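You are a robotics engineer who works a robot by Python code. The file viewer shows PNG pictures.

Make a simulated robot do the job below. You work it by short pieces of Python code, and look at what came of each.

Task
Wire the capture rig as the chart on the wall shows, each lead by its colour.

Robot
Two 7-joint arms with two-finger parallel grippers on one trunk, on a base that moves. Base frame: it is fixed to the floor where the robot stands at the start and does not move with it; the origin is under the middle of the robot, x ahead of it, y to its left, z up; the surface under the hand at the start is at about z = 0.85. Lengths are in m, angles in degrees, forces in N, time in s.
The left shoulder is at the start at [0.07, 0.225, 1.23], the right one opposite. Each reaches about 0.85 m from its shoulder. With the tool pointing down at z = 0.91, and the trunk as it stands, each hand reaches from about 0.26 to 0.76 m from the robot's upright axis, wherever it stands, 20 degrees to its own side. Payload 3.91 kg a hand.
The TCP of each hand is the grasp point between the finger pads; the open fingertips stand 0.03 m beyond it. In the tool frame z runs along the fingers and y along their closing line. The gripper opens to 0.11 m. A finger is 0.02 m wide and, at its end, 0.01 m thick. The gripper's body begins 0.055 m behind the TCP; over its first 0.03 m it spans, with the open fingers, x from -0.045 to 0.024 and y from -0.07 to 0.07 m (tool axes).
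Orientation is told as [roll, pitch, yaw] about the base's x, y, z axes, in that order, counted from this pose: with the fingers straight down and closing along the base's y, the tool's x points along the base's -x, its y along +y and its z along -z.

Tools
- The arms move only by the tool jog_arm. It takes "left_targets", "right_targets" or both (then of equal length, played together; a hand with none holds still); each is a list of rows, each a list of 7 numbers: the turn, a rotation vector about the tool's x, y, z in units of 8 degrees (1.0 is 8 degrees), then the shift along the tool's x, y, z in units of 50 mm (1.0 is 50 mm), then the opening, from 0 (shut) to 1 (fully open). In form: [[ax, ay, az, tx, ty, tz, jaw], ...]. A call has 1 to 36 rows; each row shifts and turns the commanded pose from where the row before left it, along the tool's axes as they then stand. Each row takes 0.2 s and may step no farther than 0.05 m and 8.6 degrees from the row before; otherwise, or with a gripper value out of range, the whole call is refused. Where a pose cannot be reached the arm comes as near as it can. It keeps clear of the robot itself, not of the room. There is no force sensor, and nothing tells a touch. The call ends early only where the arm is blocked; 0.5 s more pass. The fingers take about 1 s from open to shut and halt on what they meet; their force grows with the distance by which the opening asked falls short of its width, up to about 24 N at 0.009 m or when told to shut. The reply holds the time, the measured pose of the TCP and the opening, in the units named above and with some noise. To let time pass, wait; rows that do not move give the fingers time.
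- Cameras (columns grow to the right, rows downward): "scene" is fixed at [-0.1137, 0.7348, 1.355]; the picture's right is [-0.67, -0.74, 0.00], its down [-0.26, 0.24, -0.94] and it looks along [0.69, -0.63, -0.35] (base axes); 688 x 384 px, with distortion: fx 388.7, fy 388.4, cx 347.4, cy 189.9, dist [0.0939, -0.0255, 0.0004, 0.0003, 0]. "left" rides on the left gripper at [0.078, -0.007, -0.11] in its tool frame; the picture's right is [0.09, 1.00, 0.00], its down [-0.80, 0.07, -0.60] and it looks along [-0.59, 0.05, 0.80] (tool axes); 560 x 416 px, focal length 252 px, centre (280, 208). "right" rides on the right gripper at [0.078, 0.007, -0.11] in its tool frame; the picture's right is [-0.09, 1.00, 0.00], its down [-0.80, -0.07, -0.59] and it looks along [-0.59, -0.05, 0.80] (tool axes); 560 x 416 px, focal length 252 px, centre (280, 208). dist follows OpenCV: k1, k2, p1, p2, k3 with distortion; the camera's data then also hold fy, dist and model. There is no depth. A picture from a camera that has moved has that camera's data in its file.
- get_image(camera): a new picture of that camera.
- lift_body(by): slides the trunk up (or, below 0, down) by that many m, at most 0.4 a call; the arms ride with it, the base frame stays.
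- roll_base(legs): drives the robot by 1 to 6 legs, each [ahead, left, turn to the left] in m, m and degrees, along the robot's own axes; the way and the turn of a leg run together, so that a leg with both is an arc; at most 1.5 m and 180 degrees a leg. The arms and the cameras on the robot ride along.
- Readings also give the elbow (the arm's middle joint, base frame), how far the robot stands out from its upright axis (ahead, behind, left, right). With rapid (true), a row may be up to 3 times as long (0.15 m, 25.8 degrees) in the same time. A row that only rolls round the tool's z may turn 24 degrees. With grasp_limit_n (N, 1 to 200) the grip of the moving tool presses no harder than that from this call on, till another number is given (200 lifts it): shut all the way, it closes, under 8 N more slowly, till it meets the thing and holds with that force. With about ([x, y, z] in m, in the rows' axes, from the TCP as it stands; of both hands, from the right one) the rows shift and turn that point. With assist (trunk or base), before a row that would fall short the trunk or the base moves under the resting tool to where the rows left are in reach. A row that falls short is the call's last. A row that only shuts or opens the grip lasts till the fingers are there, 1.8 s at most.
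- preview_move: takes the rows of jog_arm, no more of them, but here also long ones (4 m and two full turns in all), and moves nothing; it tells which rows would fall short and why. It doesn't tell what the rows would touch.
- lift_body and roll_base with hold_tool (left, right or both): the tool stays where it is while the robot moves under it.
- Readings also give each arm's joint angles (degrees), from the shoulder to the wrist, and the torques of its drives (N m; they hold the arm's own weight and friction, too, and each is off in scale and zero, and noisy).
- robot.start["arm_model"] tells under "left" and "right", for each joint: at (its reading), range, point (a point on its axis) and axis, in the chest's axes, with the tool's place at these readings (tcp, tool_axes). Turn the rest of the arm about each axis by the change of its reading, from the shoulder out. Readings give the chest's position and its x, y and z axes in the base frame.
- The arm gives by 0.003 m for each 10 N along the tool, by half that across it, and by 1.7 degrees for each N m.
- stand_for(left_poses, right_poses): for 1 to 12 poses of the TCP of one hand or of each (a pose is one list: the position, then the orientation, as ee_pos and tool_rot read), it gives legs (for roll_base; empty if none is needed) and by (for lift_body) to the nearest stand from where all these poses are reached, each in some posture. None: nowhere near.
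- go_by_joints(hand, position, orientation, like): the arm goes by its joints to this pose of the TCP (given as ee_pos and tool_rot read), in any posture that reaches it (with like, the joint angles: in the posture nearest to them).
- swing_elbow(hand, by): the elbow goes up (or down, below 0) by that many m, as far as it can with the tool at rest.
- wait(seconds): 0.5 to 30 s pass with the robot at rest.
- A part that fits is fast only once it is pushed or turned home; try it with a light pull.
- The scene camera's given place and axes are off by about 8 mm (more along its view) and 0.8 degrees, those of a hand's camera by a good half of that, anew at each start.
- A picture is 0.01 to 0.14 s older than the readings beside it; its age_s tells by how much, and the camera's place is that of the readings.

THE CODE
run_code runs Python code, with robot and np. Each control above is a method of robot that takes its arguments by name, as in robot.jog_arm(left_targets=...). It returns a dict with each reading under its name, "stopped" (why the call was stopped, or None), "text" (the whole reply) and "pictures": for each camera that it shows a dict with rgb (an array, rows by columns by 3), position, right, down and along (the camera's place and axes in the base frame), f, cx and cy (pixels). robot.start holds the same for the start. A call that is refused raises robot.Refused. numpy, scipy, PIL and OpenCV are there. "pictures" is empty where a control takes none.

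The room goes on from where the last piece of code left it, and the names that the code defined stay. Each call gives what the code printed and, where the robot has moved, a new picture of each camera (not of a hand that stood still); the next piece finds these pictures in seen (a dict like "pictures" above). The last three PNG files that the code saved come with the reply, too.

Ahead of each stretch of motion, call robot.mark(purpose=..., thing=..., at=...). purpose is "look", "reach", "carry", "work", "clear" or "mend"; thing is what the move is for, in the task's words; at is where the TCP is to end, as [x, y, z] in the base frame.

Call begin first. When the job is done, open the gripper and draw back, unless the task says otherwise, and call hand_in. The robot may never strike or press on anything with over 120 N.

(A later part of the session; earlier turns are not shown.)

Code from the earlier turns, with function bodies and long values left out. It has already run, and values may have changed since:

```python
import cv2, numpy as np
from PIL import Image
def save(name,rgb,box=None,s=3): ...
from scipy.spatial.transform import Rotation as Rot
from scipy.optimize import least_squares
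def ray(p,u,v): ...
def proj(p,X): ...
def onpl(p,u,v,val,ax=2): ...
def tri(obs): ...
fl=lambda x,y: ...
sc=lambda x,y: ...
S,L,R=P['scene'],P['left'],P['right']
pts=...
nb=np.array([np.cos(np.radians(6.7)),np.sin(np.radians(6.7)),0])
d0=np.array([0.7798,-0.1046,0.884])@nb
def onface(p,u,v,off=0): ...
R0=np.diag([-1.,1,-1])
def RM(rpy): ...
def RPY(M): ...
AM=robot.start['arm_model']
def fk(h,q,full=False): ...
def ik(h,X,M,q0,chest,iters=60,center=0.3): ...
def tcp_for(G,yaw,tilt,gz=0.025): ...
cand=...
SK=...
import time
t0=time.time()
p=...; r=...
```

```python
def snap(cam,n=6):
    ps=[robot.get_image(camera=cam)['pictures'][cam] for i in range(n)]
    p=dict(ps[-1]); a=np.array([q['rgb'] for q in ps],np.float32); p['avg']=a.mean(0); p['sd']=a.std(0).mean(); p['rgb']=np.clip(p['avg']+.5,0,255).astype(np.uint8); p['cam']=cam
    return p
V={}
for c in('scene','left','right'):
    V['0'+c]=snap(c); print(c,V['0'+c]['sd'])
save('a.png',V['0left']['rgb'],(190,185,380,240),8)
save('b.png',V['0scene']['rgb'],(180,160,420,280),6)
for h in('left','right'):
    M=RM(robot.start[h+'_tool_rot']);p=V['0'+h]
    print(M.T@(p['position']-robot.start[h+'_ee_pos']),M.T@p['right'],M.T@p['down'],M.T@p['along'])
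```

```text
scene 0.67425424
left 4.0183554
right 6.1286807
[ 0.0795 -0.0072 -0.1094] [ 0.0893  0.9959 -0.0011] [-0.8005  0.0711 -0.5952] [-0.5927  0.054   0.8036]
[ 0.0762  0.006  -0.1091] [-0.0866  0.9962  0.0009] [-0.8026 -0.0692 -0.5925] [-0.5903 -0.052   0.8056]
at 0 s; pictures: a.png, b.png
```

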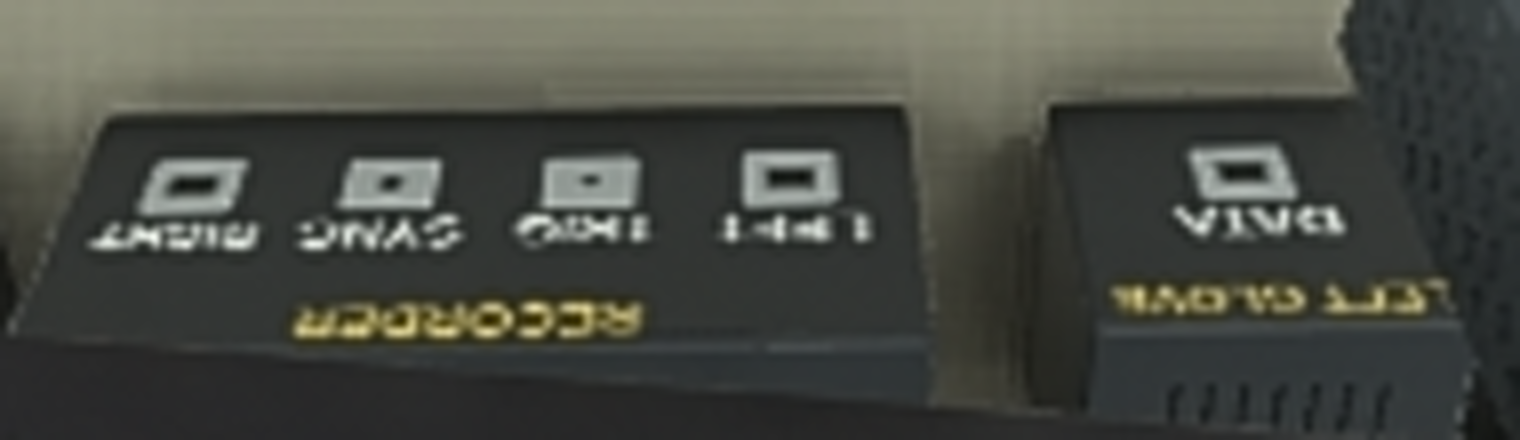

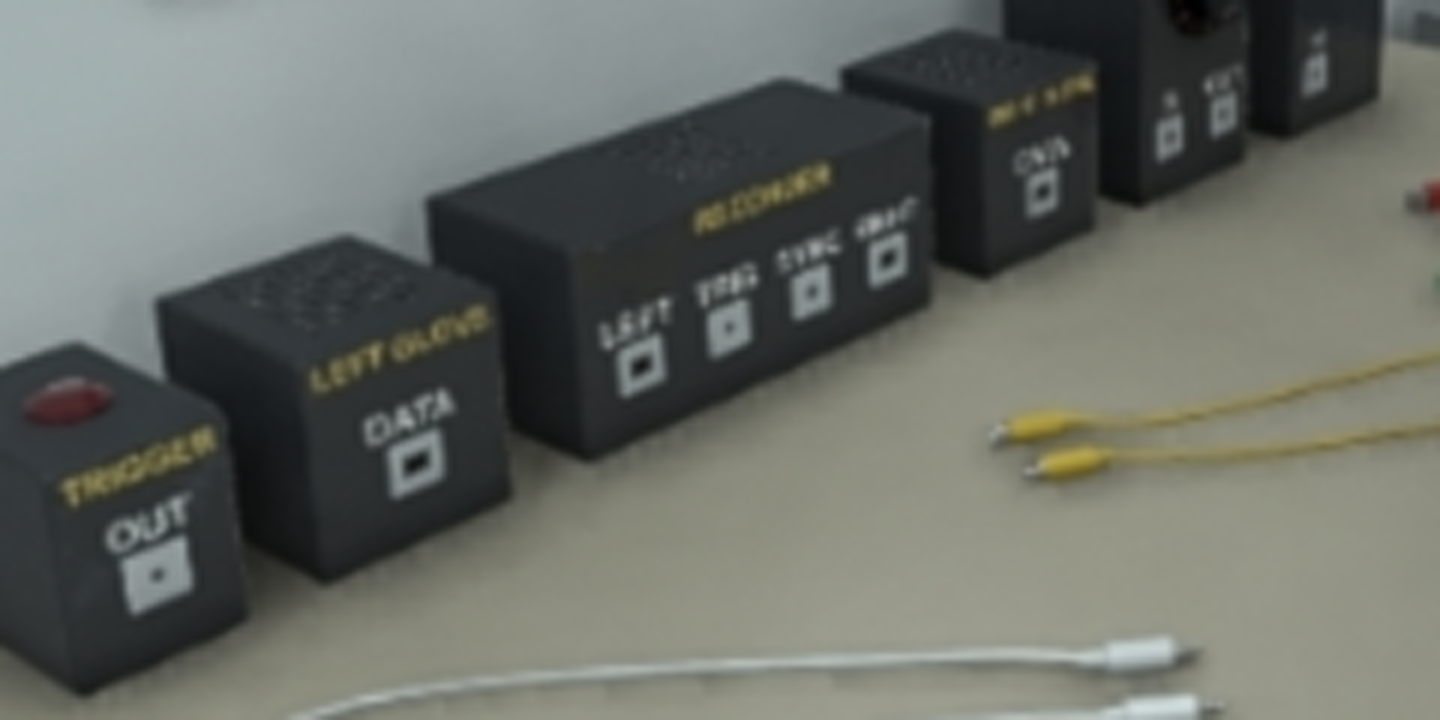

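```python
from scipy.interpolate import CubicSpline, PchipInterpolator
ST={'r':robot.start}; CMD={}; JAW={'left':1.,'right':1.}; LOG=[]
def meas(h): r=ST['r']; return np.array(r[h+'_ee_pos']),RM(r[h+'_tool_rot'])
def resync(h=None):
    for k in ([h] if h else ['left','right']): CMD[k]=meas(k)
resync()
def unwrap_rpy(M,ref):
    e=RPY(M); e[2]+=360*np.round((ref-e[2])/360); return e
def plan(h,wps,jaw=None,v=0.035,w=7.0,n=None,ease=True):
    """wps: list of (pos, rpy[, jaw]); smooth path from the commanded pose -> list of (pos,M,jaw)"""
    X0,M0=CMD[h]; e0=unwrap_rpy(M0,YAW.get(h,0))
    j=JAW[h]; K=[np.r_[X0,e0,j]]
    for wp in wps:
        j=wp[2] if len(wp)>2 else (jaw if jaw is not None else j)
        K.append(np.r_[wp[0],wp[1],j])
    K=np.array(K)
    seg=np.maximum(np.maximum(np.linalg.norm(np.diff(K[:,:3],axis=0),axis=1)/v,np.linalg.norm(np.diff(K[:,3:6],axis=0),axis=1)/w),1e-3)
    s=np.r_[0,np.cumsum(seg)]
    f=PchipInterpolator(s,K,axis=0)
    ss=np.linspace(0,s[-1],400); D=f(ss)
    c=np.r_[0,np.cumsum(np.maximum(np.maximum(np.linalg.norm(np.diff(D[:,:3],axis=0),axis=1)/v,np.linalg.norm(np.diff(D[:,3:6],axis=0),axis=1)/w),1e-9))]
    N=n or max(1,int(np.ceil(c[-1]+(1.2 if ease and c[-1]>1.5 else 0))))
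    wt=np.ones(N)
    if ease and N>=4: wt[0]=0.6;wt[-1]=0.4;wt[-2]=0.8
    u=np.cumsum(wt)/wt.sum()*c[-1]
    out=f(np.interp(u,c,ss))
    return [(o[:3],RM(o[3:6]),float(np.clip(o[6],0,1)),o[5]) for o in out]
YAW={'left':0,'right':0}
def rows_of(h,path):
    X,M=CMD[h]; rows=[]
    for x,m,j,_ in path:
        rows.append([*(np.degrees(Rot.from_matrix(M.T@m).as_rotvec())/8),*(M.T@(x-X)/0.05),j]); X,M=x,m
    return [[float(a) for a in r] for r in rows]
def report(r,hs=('left','right')):
    for h in hs:
        X,M=meas(h); print(h,X,r[h+'_tool_rot'],'w',r[h+'_grip_width'],'meas-cmd mm',((X-CMD[h][0])*1000).round(1),'deg',np.degrees(Rot.from_matrix(M@CMD[h][1].T).as_rotvec()).round(2),'q',r[h+'_joint angles'])
    if r['stopped']: print('STOPPED',r['stopped'],r['text'][-600:])
def run(paths,quiet=False,**kw):
    N=max(len(p) for p in paths.values()); 
    paths={h:list(p)+[p[-1]]*(N-len(p)) for h,p in paths.items()}
    for a in range(0,N,36):
        r=robot.jog_arm(**{h+'_targets':rows_of(h,p[a:a+36]) for h,p in paths.items()},**kw)
        ST['r']=r; LOG.append(r)
        for h,p in paths.items():
            e=p[a:a+36][-1]; CMD[h]=(e[0],e[1]); JAW[h]=e[2]; YAW[h]=e[3]
        if r['stopped']: break
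    if not quiet or r['stopped']: report(r,list(paths))
    return r
def preview(paths):
    N=max(len(p) for p in paths.values()); 
    paths={h:list(p)+[p[-1]]*(N-len(p)) for h,p in paths.items()}
    r=robot.preview_move(**{h+'_targets':rows_of(h,p) for h,p in paths.items()}); print(N,'rows:',r['text']); return r
def pose(G,yaw,tilt,gz=0.025,back=0):
    X,M=tcp_for(G,yaw,tilt,gz+back); return X,[0,-tilt,yaw]
def simpath(h,poses,chest,q=None,steps=8):
    q=np.array(q if q is not None else ST['r'][h+'_joint angles']); x,m=fk(h,q); prev=np.r_[x+chest,unwrap_rpy(m,YAW[h])]
    for X,e in poses:
        nx=np.r_[X,e]; worst=0
        for t in np.linspace(0,1,steps+1)[1:]:
            k=prev+(nx-prev)*t; q,err,mg,el=ik(h,k[:3],RM(k[3:]),q,chest,iters=25); worst=max(worst,err)
        prev=nx; print('  ',h,np.round(X,3),np.round(e),'err',round(err*1000,1),'worst',round(worst*1000,1),'margin',round(mg),q.round(),el.round(2))
    return q
pr=plan('right',[(*pose((0.63,-0.318,0.856),70,30,back=0.07),0.33)])
pl=plan('left',[((0.56,0.30,1.06),[0,-25,-40],0.33)])
preview({'right':pr,'left':pl})
ch=np.array([-0.03,0.25,1.23])
simpath('right',[pose((0.66,0.1,0.95),60,30),pose(*cand['lg'],30),pose(*cand['rl'],30),pose((0.45,0.45,0.95),70,30),pose(*cand['b1'],30),pose(*cand['b2'],30),pose(*cand['rr'],30),pose(*cand['rg'],30)],ch)
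simpath('left',[pose((0.66,0.05,0.856),-90,30),pose(*cand['rl'],30),pose(*cand['w1'],30),pose(*cand['to'],30),pose(*cand['w2'],30),pose(*cand['rt'],30)],ch)
```

```text
13 rows: every row is in reach
   right [0.654 0.089 0.972] [  0 -30  60] err 0.0 worst 0.0 margin 26 [ 90.  29. -98.  53. -58.  21.  61.] [ 0.31 -0.1   1.23]
   right [0.696 0.313 0.906] [  0. -30.   7.] err 0.0 worst 0.0 margin 7 [ 66. -16. -39.  21. -25. -54.  55.] [0.3  0.12 1.13]
   right [0.713 0.186 0.906] [  0. -30.   7.] err 0.0 worst 0.0 margin 25 [ 61.   2. -37.  38. -40. -54.  61.] [0.31 0.03 1.1 ]
   right [0.446 0.438 0.972] [  0 -30  70] err 0.0 worst 0.0 margin 20 [ 80.   2. -84.  79. -64. -13.  91.] [0.33 0.04 1.18]
   right [0.48  0.478 0.878] [  0 -30  80] err 0.0 worst 0.0 margin 12 [ 72. -11. -88.  50. -55.  -5.  65.] [0.31 0.1  1.14]
   right [0.441 0.485 0.878] [  0 -30  81] err 0.0 worst 0.0 margin 14 [ 69.  -9. -86.  59. -56. -11.  67.] [0.31 0.09 1.13]
   right [0.731 0.019 0.906] [  0. -30.   7.] err 0.0 worst 0.0 margin 27 [ 74.  18. -67.  29. -53. -20.  79.] [ 0.32 -0.05  1.16]
   right [ 0.748 -0.109  0.906] [  0. -30.   7.] err 0.0 worst 0.0 margin 16 [ 65.  13.   8.  18. -16. -55.  -7.] [ 0.31 -0.05  1.13]
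   left [0.66  0.062 0.878] [  0 -30 -90] err 73.1 worst 73.1 margin 0 [  78.  -23. -147.   12.   -8.   48.   96.] [0.3  0.35 1.16]
   left [0.713 0.186 0.906] [  0. -30.   7.] err 42.5 worst 54.4 margin 0 [  87.  -23. -147.   21.  -40.   19.  166.] [0.31 0.35 1.2 ]
   left [0.447 0.178 0.878] [   0  -30 -124] err 0.0 worst 0.2 margin 23 [  83.    8. -103.   66.  -61.   27.   28.] [0.33 0.5  1.19]
   left [0.684 0.429 0.906] [  0. -30.   7.] err 0.0 worst 0.0 margin 26 [ 68.  22. -64.  53. -58. -39. 105.] [0.3  0.57 1.13]
   left [0.415 0.2   0.878] [   0  -30 -124] err 0.0 worst 0.0 margin 23 [  82.   16. -101.   78.  -61.   21.   31.] [0.33 0.54 1.19]
   left [0.719 0.13  0.906] [  0. -30.   7.] err 61.3 worst 61.3 margin 0 [ 66. -23. -33.  16.  -4. -58.  51.] [0.29 0.35 1.14]
at 0 s; pictures: scene
```

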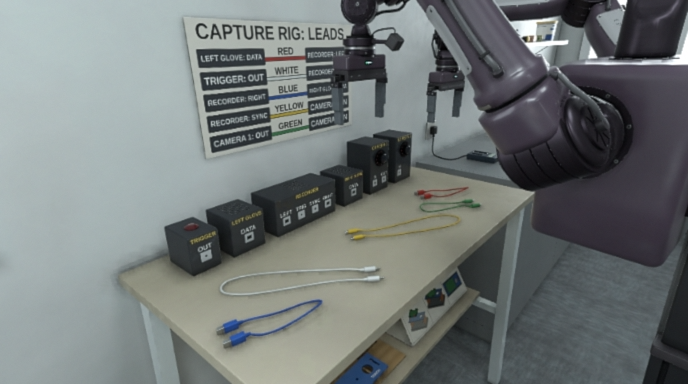

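```python
X,e=pose((0.63,-0.318,0.856),70,30,back=0.06)
robot.mark(purpose='reach',thing='red lead, first plug',at=[float(a) for a in X])
pr=plan('right',[(X,e,0.30)])
pl=plan('left',[((0.60,0.27,1.04),[0,-30,-35],1.0)],n=len(pr))
r=run({'right':pr,'left':pl})
def look(tag,cams=('left','right','scene'),n=4):
    for c in cams:
        p=snap(c,n); V[tag+c]=p
        if c!='scene':
            p['X'],p['M']=meas(c); p['cmd']=CMD[c]
            print(c,'cam in tool',p['M'].T@(p['position']-p['X']),p['M'].T@p['along'],p['M'].T@p['right'])
look('1')
save('a.png',V['1scene']['rgb'],(170,0,400,170),5)
save('b.png',V['1right']['rgb'],None,3)
save('c.png',V['1left']['rgb'],None,3)
```

```text
right [ 0.6147 -0.3594  0.928 ] [0.0, -29.9, 70.0] w 0.0327 meas-cmd mm [-0.8 -1.5 -1.6] deg [-0.09  0.03 -0.  ] q [101.7, 49.5, -128.1, 62.4, -44.1, 42.9, 46.7]
left [0.5997 0.2696 1.04  ] [0.0, -29.8, -34.9] w 0.1099 meas-cmd mm [-0.3 -0.4  0. ] deg [0.11 0.16 0.1 ] q [120.7, 57.2, -124.0, 95.9, -50.1, 12.9, 97.8]
left cam in tool [ 0.0787 -0.0079 -0.1106] [-0.5908  0.0507  0.8052] [0.0868 0.9962 0.001 ]
right cam in tool [ 0.0779  0.0062 -0.1081] [-0.5931 -0.0505  0.8035] [-0.0872  0.9961 -0.0018]
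at 4 s; pictures: scene, right, left, a.png, b.png, c.png
```

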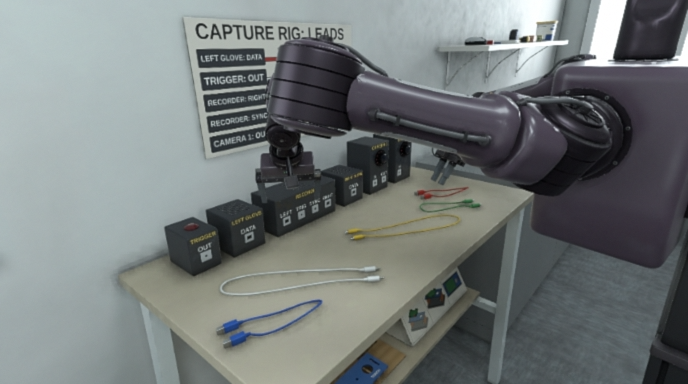

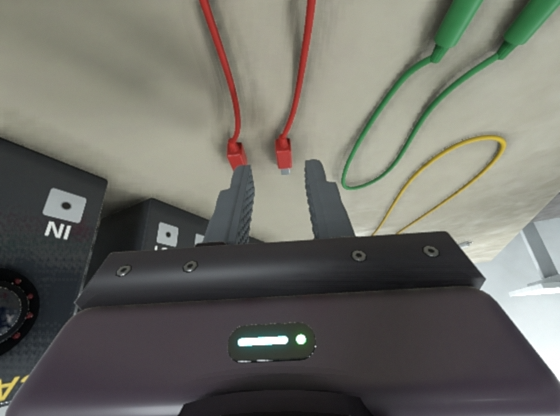

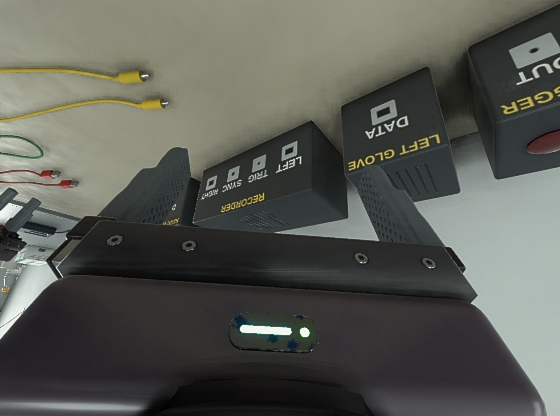

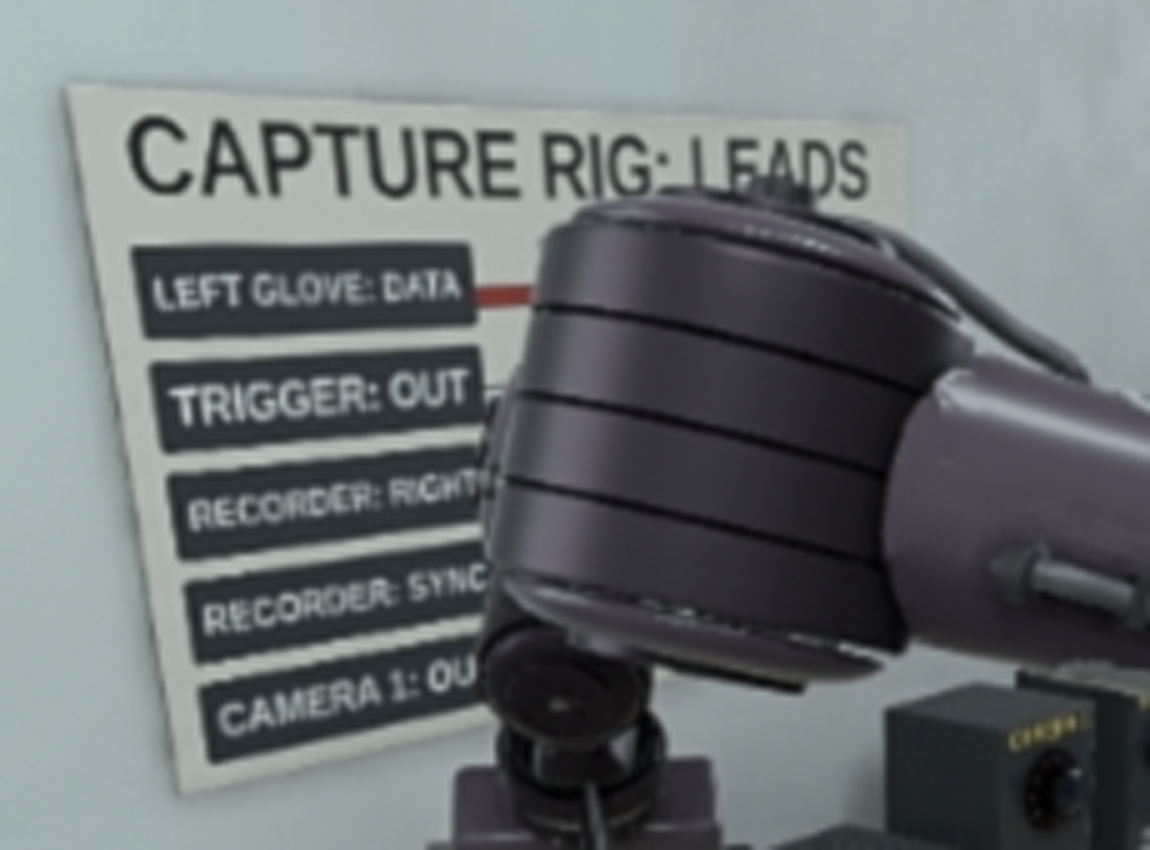

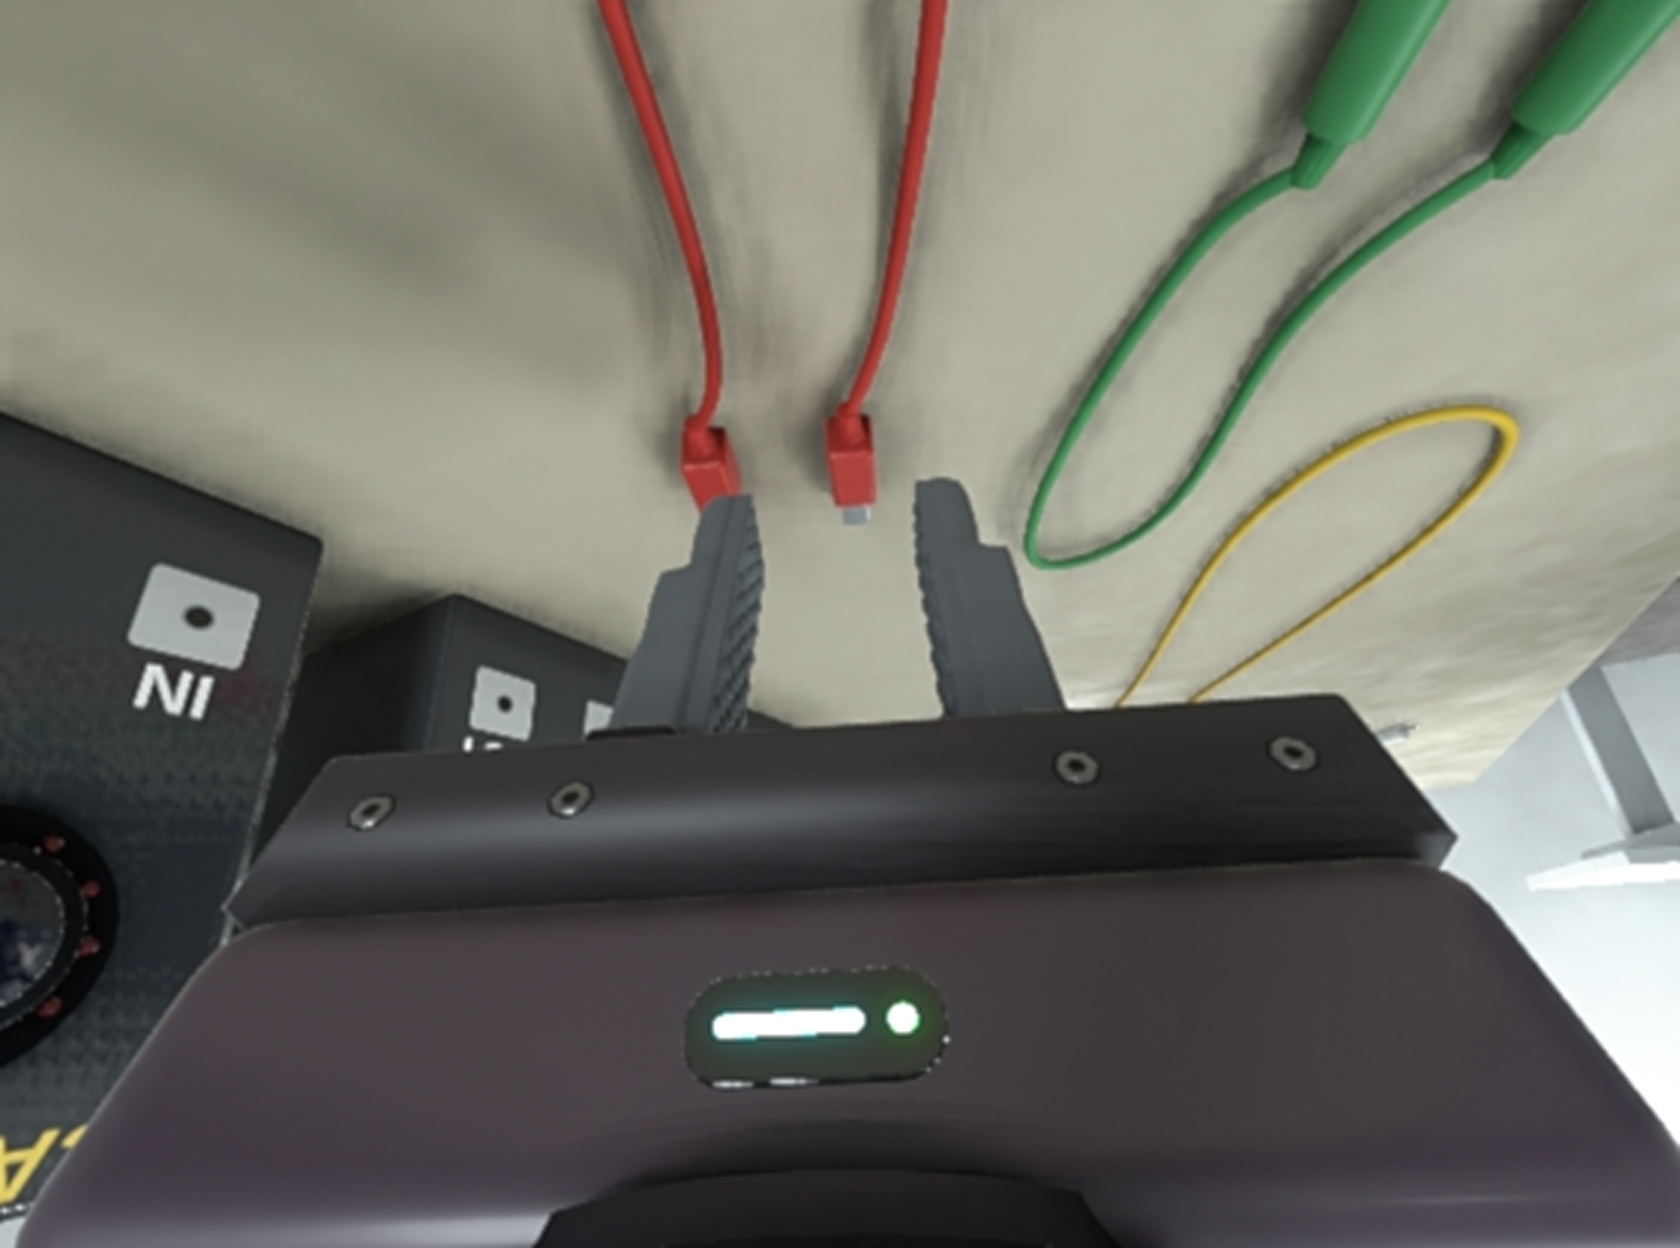

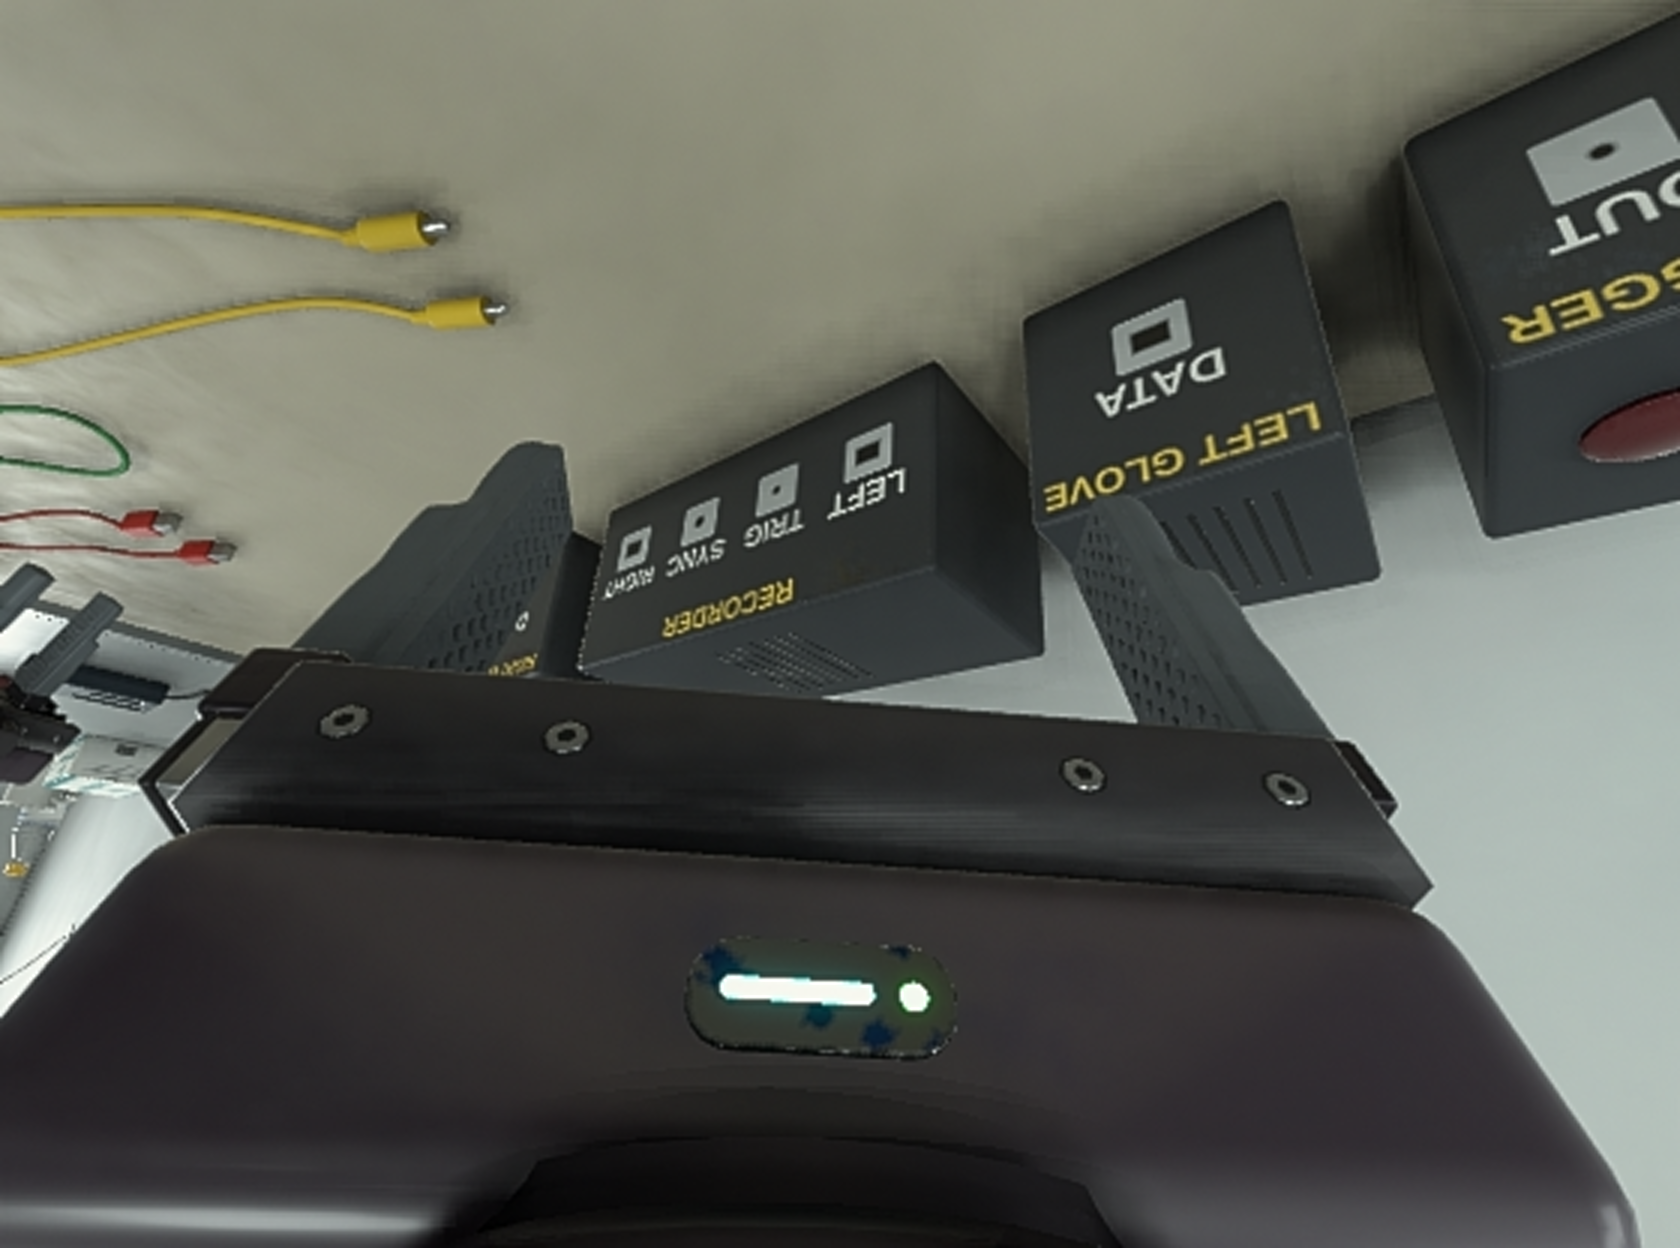

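```python
def zoom(name,p,c,hw=30,s=14,grid=10,marks=None,gamma=1.0,flip=False):
    hw=(hw,hw) if np.isscalar(hw) else hw
    x0,y0=int(round(c[0]))-hw[0],int(round(c[1]))-hw[1]
    a=p['avg'] if 'avg' in p else p['rgb'].astype(np.float32)
    A=np.array([[s,0,-x0*s+(s-1)/2],[0,s,-y0*s+(s-1)/2]],float)
    im=cv2.warpAffine(a,A,(2*hw[0]*s,2*hw[1]*s),flags=cv2.INTER_CUBIC)
    im=np.ascontiguousarray((255*(np.clip(im,0,255)/255)**gamma).astype(np.uint8))
    T=lambda u,v:(int(round(((u-x0)*s+(s-1)/2)*16)),int(round(((v-y0)*s+(s-1)/2)*16)))
    for u in range((x0//grid+1)*grid,x0+2*hw[0],grid):
        x=T(u,0)[0]//16; cv2.line(im,(x,0),(x,8),(255,255,0),1); cv2.putText(im,str(u),(x-14,22),0,0.45,(255,255,0),1)
    for v in range((y0//grid+1)*grid,y0+2*hw[1],grid):
        y=T(0,v)[1]//16; cv2.line(im,(0,y),(8,y),(255,255,0),1); cv2.putText(im,str(v),(10,y+5),0,0.45,(255,255,0),1)
    for m,col in (marks or []):
        m=np.atleast_2d(m)
        if len(m)==1: cv2.circle(im,T(*m[0]),3*16,col,1,cv2.LINE_AA,4)
        else: cv2.polylines(im,[np.array([T(*a) for a in m],np.int32)],False,col,1,cv2.LINE_AA,4)
    if name: Image.fromarray(im).save(name)
    return im
def hcat(name,ims):
    H=max(i.shape[0] for i in ims); Image.fromarray(np.hstack([np.pad(i,((0,H-i.shape[0]),(0,4),(0,0))) for i in ims])).save(name)
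zoom('a.png',V['1right'],(275,160),(55,32),14)
hcat('b.png',[zoom(None,V['1left'],(384,113),24,16,gamma=0.7),zoom(None,V['1left'],(534,53),24,16,gamma=0.7)])
hcat('c.png',[zoom(None,V['1right'],(65,205),26,14,gamma=0.7),zoom(None,V['1left'],(60,179),26,14)])
```

```text
at 4 s; pictures: a.png, b.png, c.png
```

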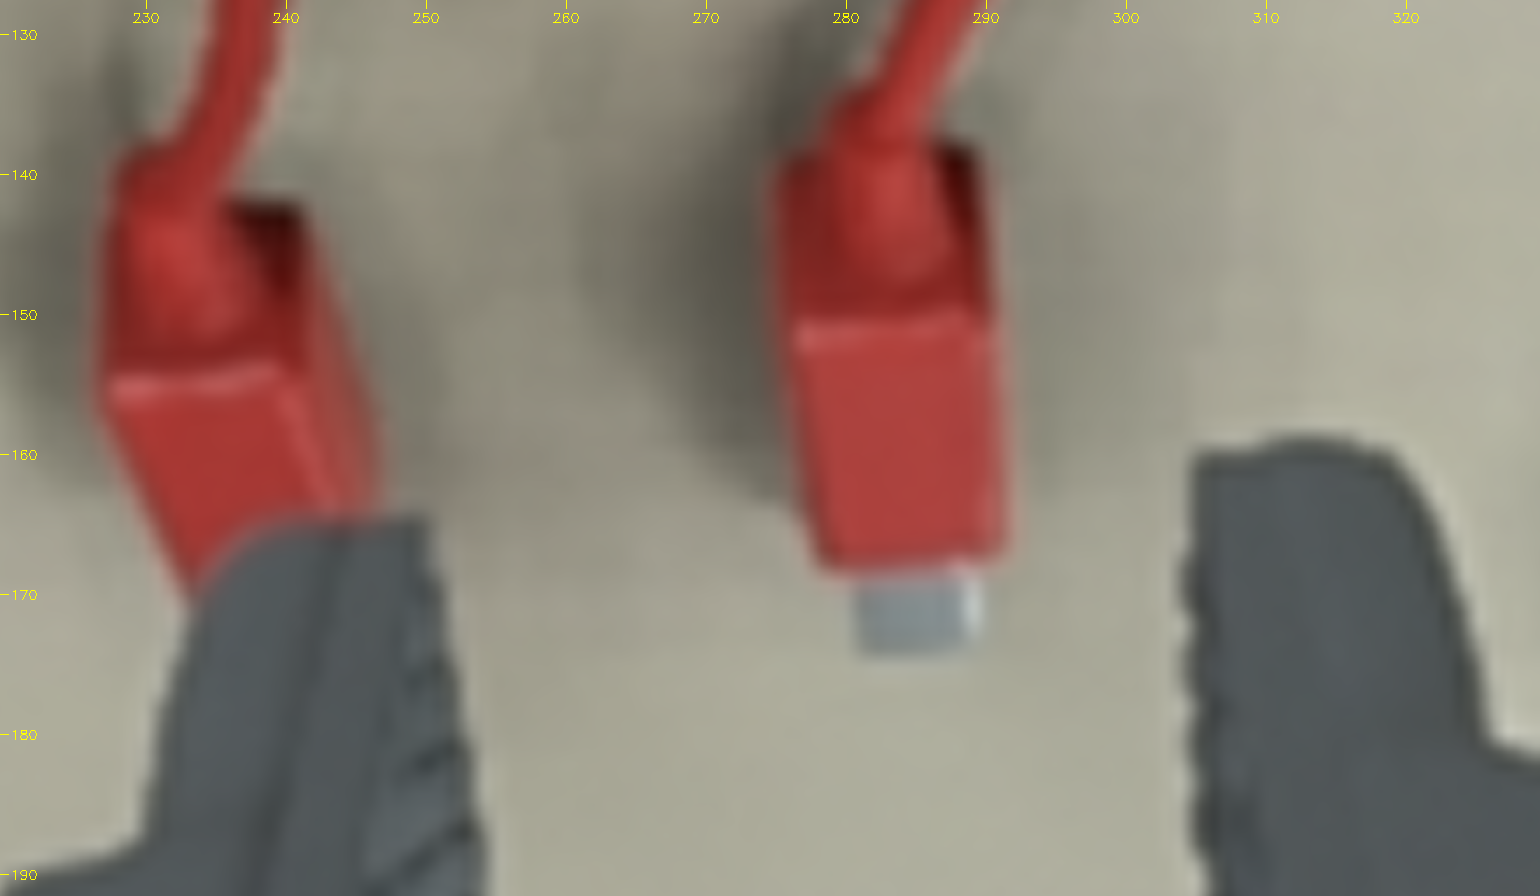

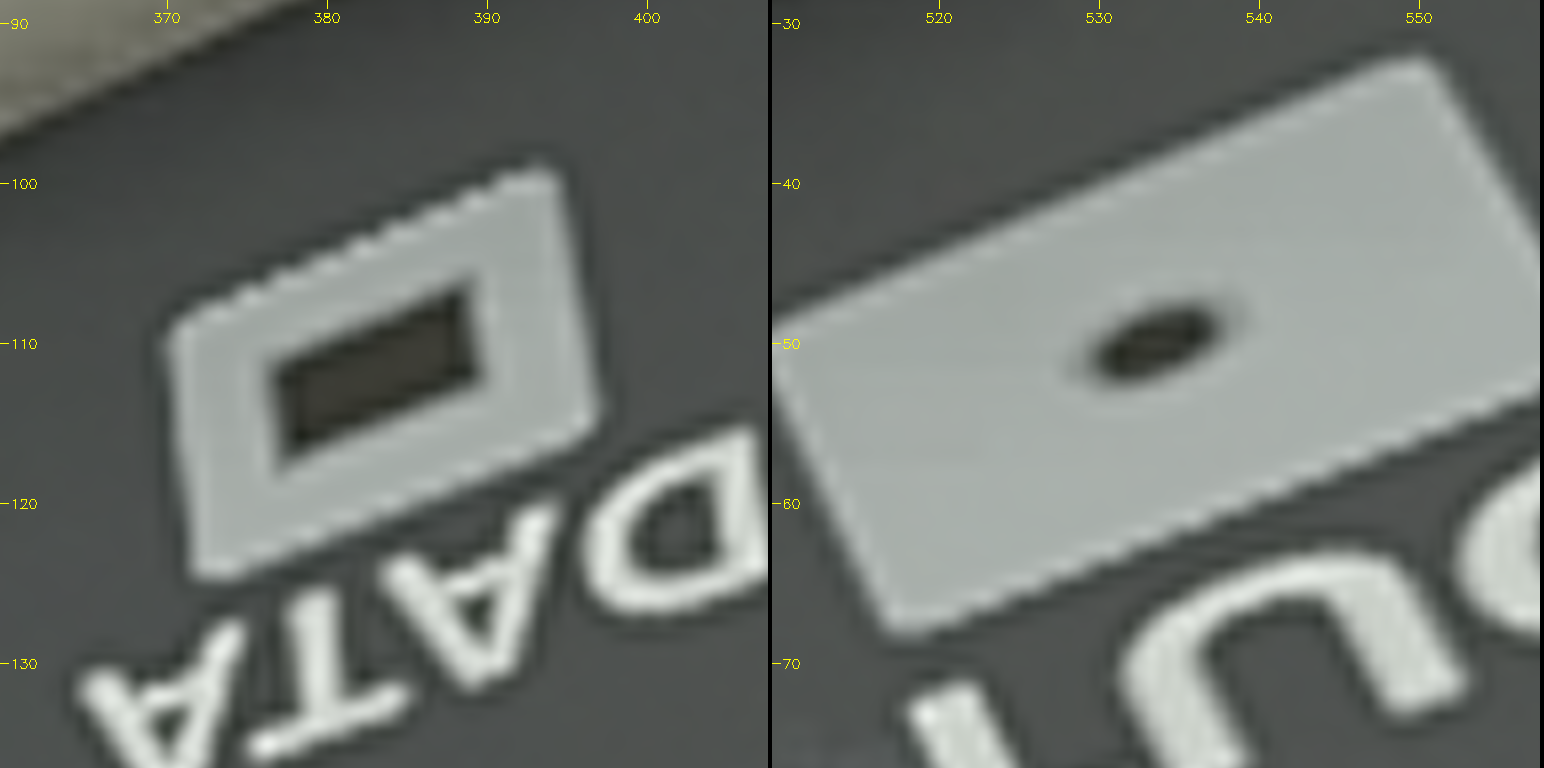

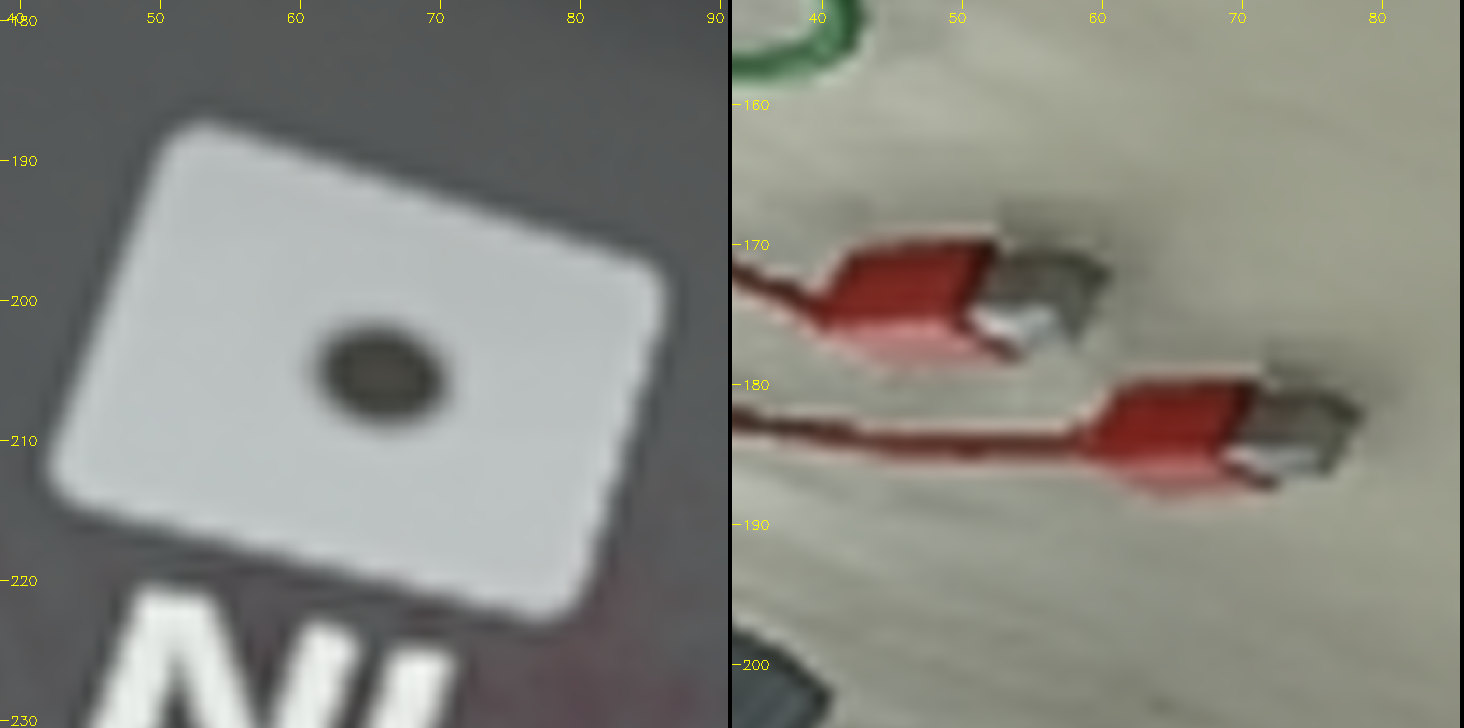

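```python
from scipy.ndimage import gaussian_filter
def rays(p,U,Vv):
    if 'dist' in p:
        K=np.array([[p['f'],0,p['cx']],[0,p['fy'],p['cy']],[0,0,1]])
        xy=cv2.undistortPoints(np.c_[U.ravel(),Vv.ravel()][:,None].astype(float),K,np.array(p['dist']))[:,0]; x=xy[:,0].reshape(U.shape);y=xy[:,1].reshape(U.shape)
    else: x,y=(U-p['cx'])/p['f'],(Vv-p['cy'])/p['f']
    return p['along']+x[...,None]*p['right']+y[...,None]*p['down']
def sdbox(a,b,w,h,r=0):
    qa,qb=abs(a)-w/2+r,abs(b)-h/2+r
    return np.hypot(np.maximum(qa,0),np.maximum(qb,0))+np.minimum(np.maximum(qa,qb),0)-r
HOLE={'to':(4.4,),'rt':(4.4,),'rs':(6,),'c1i':(6,),'c1o':(6,),'c2i':(6,),'lg':(12.5,9.5),'rl':(12.5,9.5),'rr':(12.5,9.5),'rg':(12.5,9.5)}
PLATE=[24.,24.]
def fitplate(p,k,X0,uv0=None,yaw=6.7,free=False,show=False,maskf=None):
    n=np.array([np.cos(np.radians(yaw)),np.sin(np.radians(yaw)),0]);t=np.array([-n[1],n[0],0]);X0=np.array(X0,float)
    if uv0 is not None:
        o,d=ray(p,*uv0);X0=o+d*np.linalg.norm(X0-o)
    cs=np.array([X0+t*a*0.018+np.array([0,0,b*0.018]) for a in(-1,1) for b in(-1,1)]);uv=proj(p,cs)
    x0,y0=np.floor(uv.min(0)).astype(int)-2;x1,y1=np.ceil(uv.max(0)).astype(int)+3
    H,W=p['avg'].shape[:2];x0=max(x0,0);y0=max(y0,0);x1=min(x1,W);y1=min(y1,H)
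    ss=3;U,Vv=np.meshgrid((np.arange(x0*ss,x1*ss)+.5)/ss-.5,(np.arange(y0*ss,y1*ss)+.5)/ss-.5)
    D=rays(p,U,Vv);Q=p['position']+D*(((X0-p['position'])@n)/(D@n))[...,None]-X0
    A=Q@t*1000;B=Q[...,2]*1000
    px=np.linalg.norm(X0-p['position'])/p['f']*1000/ss
    I=p['avg'][y0:y1,x0:x1].mean(2); dn=lambda a:a.reshape(y1-y0,ss,x1-x0,ss).mean((1,3))
    a0,b0=dn(A),dn(B)
    def model(z):
        a,b=A-z[0],B-z[1]; s=z[2]
        if free: pw,ph,hw,hh=z[4:8]
        else: pw,ph=PLATE[0]*s,PLATE[1]*s; hw=HOLE[k][0]*s;hh=HOLE[k][-1]*s
        pl=np.clip(.5-sdbox(a,b,pw,ph,1.5)/px,0,1)
        ho=np.clip(.5-(sdbox(a,b,hw,hh) if len(HOLE[k])==2 else np.hypot(a,b)-hw/2)/px,0,1)
        return [dn(gaussian_filter(m,abs(z[3])*ss,mode='nearest')) for m in(pl,ho)]
    z=np.array([0,0,1,0.6]+([*PLATE,HOLE[k][0],HOLE[k][-1]] if free else []),float)
    for it in range(2):
        m=(abs(a0-z[0])<17)&(b0-z[1]>-17)&(b0-z[1]<13.5)
        if maskf is not None: m&=maskf[y0:y1,x0:x1]
        def res(z):
            pl,ho=model(z);G=np.c_[np.ones(m.sum()),pl[m],ho[m]];c=np.linalg.lstsq(G,I[m],rcond=None)[0];return G@c-I[m]
        o=least_squares(res,z,diff_step=None,x_scale=[1,1,.05,.2]+[1]*(len(z)-4),loss='soft_l1',f_scale=6,max_nfev=40);z=o.x
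    X=X0+t*z[0]/1000+np.array([0,0,z[1]/1000])
    return proj(p,X),z,np.sqrt(np.mean(o.fun**2))
S3={k:np.array([*v,0.884]) for k,v in SK.items()}
OBS=[]
init={'0scene':{k if k!='trig_out' else 'to':sc(*o['s']) for k,o in pts.items() if k in SK or k=='trig_out'},
'0left':{k:fl(*o['l']) for k,o in pts.items() if k in SK and 'l' in o},
'0right':{k:fl(*o['r']) for k,o in pts.items() if k in SK and 'r' in o},
'1left':{'to':(533.5,50),'lg':(383.2,112),'rl':(289,150.3),'rt':(258.7,163),'rs':(233,173.3),'rr':(211,182.5)},
'1right':{'c2i':(65.8,205.4),'c1o':(167.7,234.5)}}
for v in ('1left','1right'):
    for k,uv in init[v].items(): print(v,k,*fitplate(V[v],k,S3[k],uv,free=True))
```

```text
1left to [533.4716  50.3264] [-0.1221  0.3346  0.9798  0.1854 26.3287 24.3242  5.0962  4.4   ] 6.085589771144783
1left lg [382.8652 111.9519] [-0.3465 -0.2495  0.8598  0.2095 26.385  24.3488 13.5743  9.2355] 7.089377326950891
1left rl [288.8181 150.5357] [-0.3165  0.272   2.9365  0.1535 26.4954 24.2733 13.3321  9.2306] 8.032044641069461
1left rt [258.4803 163.0175] [-0.4754 -0.1459 17.9775 -0.1345 26.5637 24.2269  5.0946  4.4   ] 6.329430502686579
1left rs [232.7597 173.5465] [-0.5337  0.2864  0.9446  0.0133 26.6039 24.1865  7.0277  6.    ] 7.236951048282255
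1left rr [210.8185 182.5196] [-0.5414 -0.137  -1.3659 -0.1648 26.4599 24.0617 13.2541  9.3284] 7.650084678815916
1right c2i [ 65.6204 205.436 ] [-0.1248  0.092   0.9537  0.5187 25.9988 24.0697  6.5032  6.    ] 5.21785686757525
1right c1o [167.6468 234.2443] [-0.1332 -0.2599  1.0628  0.4898 26.1848 24.2381  6.2227  6.    ] 6.384030496589288
at 4 s; pictures: none, as the robot has not moved
```

```python
PLATE=[26.,24.]
for k in HOLE: HOLE[k]={4.4:(4.8,),6:(6.5,),12.5:(13.2,9.2)}[HOLE[k][0]]
OBS={}
for v,d in init.items():
    for k,uv in d.items():
        u,z,rms=fitplate(V[v],k,S3[k],uv); OBS[v,k]=(u,0.15 if rms<12 else 0.3); print(v,k,u.round(2),(u-uv).round(1),z.round(2),round(rms,1))
CAL={c:np.zeros(6) for c in('scene','left','right')}
def cal(p,c=None):
    c=CAL[p['cam']] if c is None else c
    q=dict(p);B=np.c_[p['right'],p['down'],p['along']]
    u,_,vt=np.linalg.svd(B);B=u@vt
    q['position']=p['position']+B@c[:3]; B=B@Rot.from_rotvec(c[3:]).as_matrix()
    q['right'],q['down'],q['along']=B.T; return q
EXTRA=[]
def ba(verbose=True):
    keys=sorted({k for v,k in OBS}); cams=['scene','left','right']
    def unpack(z): return {c:z[6*i:6*i+6] for i,c in enumerate(cams)},{k:z[18+3*i:21+3*i] for i,k in enumerate(keys)}
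    def res(z,det=False):
        C,Xs=unpack(z);out=[];cv={v:cal(V[v],C[V[v]['cam']]) for v in {v for v,k in OBS}};D={}
        for (v,k),(u,s) in OBS.items():
            e=proj(cv[v],Xs[k])-u;out+=list(e/s);D[v,k]=e
        for c in cams:
            sp,sr=(0.007,0.010) if c=='scene' else (0.003,0.006)
            out+=list(C[c][:3]/sp)+list(C[c][3:]/sr)
        for k in keys: out+=list((Xs[k]-S3[k])/0.1)
        for f in EXTRA: out+=list(f(C,Xs))
        return D if det else np.array(out)
    z0=np.r_[np.concatenate([CAL[c] for c in cams]),np.concatenate([S3[k] for k in keys])]
    o=least_squares(res,z0,x_scale=0.001,loss='soft_l1',f_scale=2);C,Xs=unpack(o.x);CAL.update(C);S3.update(Xs)
    sd=np.sqrt(np.diag(np.linalg.inv(o.jac.T@o.jac)));Cs,Ss=unpack(sd);D=res(o.x,True)
    if verbose:
        for c in cams: print(c,(C[c][:3]*1000).round(1),np.degrees(C[c][3:]).round(2),'sd',(Cs[c][:3]*1000).round(1),np.degrees(Cs[c][3:]).round(2))
        for k in keys: print(k,Xs[k],(Ss[k]*1000).round(1),'d',round(Xs[k]@nb,4))
    print('rms',np.sqrt(np.mean(np.array(list(D.values()))**2)).round(3),'big',{k:e.round(2) for k,e in D.items() if abs(e).max()>0.4})
ba()
```

```text
0scene to [205.78 255.22] [-0.1 -0.2] [0.23 0.47 1.04 0.53] 4.8
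0scene lg [248.91 236.6 ] [-0.2 -0.5] [0.56 1.67 1.02 0.61] 4.4
0scene rl [286.42 220.37] [ 0. -0.] [-0.09 -0.08  1.03  0.57] 4.6
0scene rt [301.06 214.07] [-0.1 -0.1] [0.32 0.23 1.03 0.54] 3.3
0scene rs [314.82 208.05] [ 0.2 -0.3] [-0.74  0.77  1.03  0.56] 3.7
0scene rr [327.52 202.64] [ 0.1 -0.2] [-0.56  0.57  1.02  0.52] 4.5
0scene rg [353.35 191.47] [-0.  -0.2] [0.26 0.56 1.04 0.58] 4.2
0scene c1i [374.48 182.36] [-0.1 -0. ] [1.02 0.26 1.03 0.41] 3.4
0scene c1o [383.45 178.45] [-0.2  0.1] [ 1.24 -0.02  1.02  0.47] 3.3
0scene c2i [398.89 171.8 ] [ 0.  -0.1] [0.09 0.27 1.01 0.33] 4.7
0left lg [344.79 206.13] [0.1 0.1] [ 0.21  0.46  1.01 -0.22] 8.4
0left rl [288.19 206.76] [0.2 0.1] [ 0.45  0.33  1.03 -0.21] 7.8
0left rt [263.24 207.32] [-0.1 -0. ] [-0.18 -0.09  1.02 -0.  ] 7.7
0left rs [238.37 207.48] [0.  0.1] [ 0.19  0.52  1.01 -0.02] 9.6
0left rr [213.68 207.76] [0.  0.1] [ 0.11  0.31  1.03 -0.24] 8.6
0left c1o [ 83.91 209.6 ] [-0.4 -0.1] [-1.23 -0.39  1.01 -0.01] 6.4
0left c2i [ 40.44 210.22] [-0.2 -0.1] [-0.96 -0.54  1.    0.22] 8.3
0right rl [509.75 189.71] [0.4 0.4] [-0.02  1.23  1.03  0.55] 7.5
0right rt [478.07 194.76] [-0.3  0.4] [-1.03  1.08  1.03  0.5 ] 6.2
0right rs [447.16 199.64] [0.2 0.3] [-0.13  0.94  1.03  0.44] 6.1
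0right rg [352.14 214.72] [0.5 0. ] [0.87 0.34 1.02 0.57] 6.7
0right c1i [294.5  223.89] [0.2 0.2] [0.29 0.75 1.03 0.39] 6.0
0right c1o [268.95 227.95] [-0.  -0.1] [-0.14 -0.23  1.05  0.53] 5.7
0right c2i [222.81 235.3 ] [0.1 0.3] [0.46 1.02 1.05 0.52] 6.6
1left to [533.47  50.33] [-0.   0.3] [-0.12  0.33  1.01 -0.04] 6.2
1left lg [382.87 111.95] [-0.3 -0.1] [-0.34 -0.25  1.01  0.21] 7.2
1left rl [288.83 150.54] [-0.2  0.2] [-0.3   0.29  1.02 -0.16] 7.9
1left rt [258.48 163.01] [-0.2  0. ] [-0.47 -0.15  1.02 -0.14] 6.7
1left rs [232.77 173.53] [-0.2  0.2] [-0.51  0.27  1.01  0.  ] 7.5
1left rr [210.81 182.52] [-0.2  0. ] [-0.57 -0.15  1.01 -0.16] 7.9
1right c2i [ 65.63 205.44] [-0.2  0. ] [-0.12  0.09  1.    0.52] 5.3
1right c1o [167.65 234.25] [-0.  -0.3] [-0.12 -0.26  1.01  0.48] 6.5
scene [-0.9 -1.8  8.1] [-0.16  0.08  0.53] sd [5.  5.7 5.4] [0.25 0.22 0.33]
left [1.9 1.5 0.6] [-0.01 -0.27 -0.68] sd [1.8 1.9 1.9] [0.15 0.17 0.18]
right [ 1.7 -0.7 -4.1] [ 0.34  0.4  -0.02] sd [2.  1.7 2.1] [0.18 0.24 0.18]
c1i [ 0.7874 -0.2148  0.8864] [1.2 1.1 1.3] d 0.757
c1o [ 0.794  -0.2687  0.8862] [1.1 1.2 1.3] d 0.7572
c2i [ 0.8057 -0.3686  0.8864] [1.5 1.4 1.4] d 0.7572
lg [0.7235 0.3153 0.8876] [1.9 1.8 1.8] d 0.7554
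rg [ 0.7732 -0.0985  0.8868] [1.  1.2 1.3] d 0.7564
rl [0.7388 0.1913 0.8869] [1.3 1.6 1.7] d 0.756
rr [0.7581 0.0257 0.8869] [0.9 1.4 1.5] d 0.756
rs [0.7518 0.0808 0.8869] [1.  1.4 1.5] d 0.7561
rt [0.7454 0.1361 0.8869] [1.1 1.5 1.6] d 0.7562
to [0.7108 0.4331 0.8869] [2.5 2.  2.2] d 0.7565
rms 0.043 big {}
at 4 s; pictures: none, as the robot has not moved
```

```python
MOUNT={'r':0.0783,'z':-0.1098,'a':36.44}
def mount(h):
    s=1 if h=='right' else -1; Z=Rot.from_euler('z',5*s,degrees=True).as_matrix(); a=np.radians(MOUNT['a'])
    B=Z@np.array([[0,1,0],[-np.cos(a),0,-np.sin(a)],[-np.sin(a),0,np.cos(a)]]).T
    return Z@np.array([MOUNT['r'],0,MOUNT['z']]),B
def toolpose(p):
    t,B=mount(p['cam']); Bw=np.c_[p['right'],p['down'],p['along']];u,_,vt=np.linalg.svd(Bw);M=u@vt@B.T
    return p['position']-M@t,M
def toolcam(p,c=None):
    t,B=mount(p['cam']); q=dict(p); q['position']=t; q['right'],q['down'],q['along']=B.T; return cal(q,c)
for h in('left','right'):
    X,M=toolpose(V['1'+h]); print(h,X,RPY(M),(X-CMD[h][0])*1000)
for i in range(3):
    r=robot.preview_move(right_targets=[[0,0,0,0,0,0,0.3]]); print({k:v for k,v in r.items() if k!='pictures'})
def fingermarks(p,w):
    tc=toolcam(p);out=[]
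    for s in(-1,1):
        y=s*w/2; out.append((proj(tc,np.array([[.01,y,-.02],[.01,y,.03],[-.01,y,.03],[-.01,y,-.02]])),(0,255,0)))
        out.append((proj(tc,np.array([[.01,y,.03],[.01,y+s*.01,.03],[.01,y+s*.01,0.01]])),(0,255,0)))
    return out
zoom('a.png',V['1right'],(277,180),(65,45),11,marks=fingermarks(V['1right'],0.0329))
hcat('b.png',[zoom(None,V['0right'],c,35,11,marks=fingermarks(V['0right'],0.11),gamma=0.7) for c in((180,190),(385,180))])
hcat('c.png',[zoom(None,V['0left'],c,35,11,marks=fingermarks(V['0left'],0.11),gamma=0.7) for c in((175,175),(375,190))])
```

```text
left [0.5981 0.2692 1.0402] [ -0.0472 -29.7358 -34.925 ] [-1.8573 -0.8358  0.2424]
right [ 0.6154 -0.3586  0.9268] [  0.0937 -30.0017  69.9976] [-0.0319 -0.664  -2.8066]
{'stopped': None, 'text': 'every row is in reach', 'every row is in reach': ''}
{'stopped': None, 'text': 'every row is in reach', 'every row is in reach': ''}
{'stopped': None, 'text': 'every row is in reach', 'every row is in reach': ''}
at 4 s; pictures: scene, a.png, b.png, c.png
```

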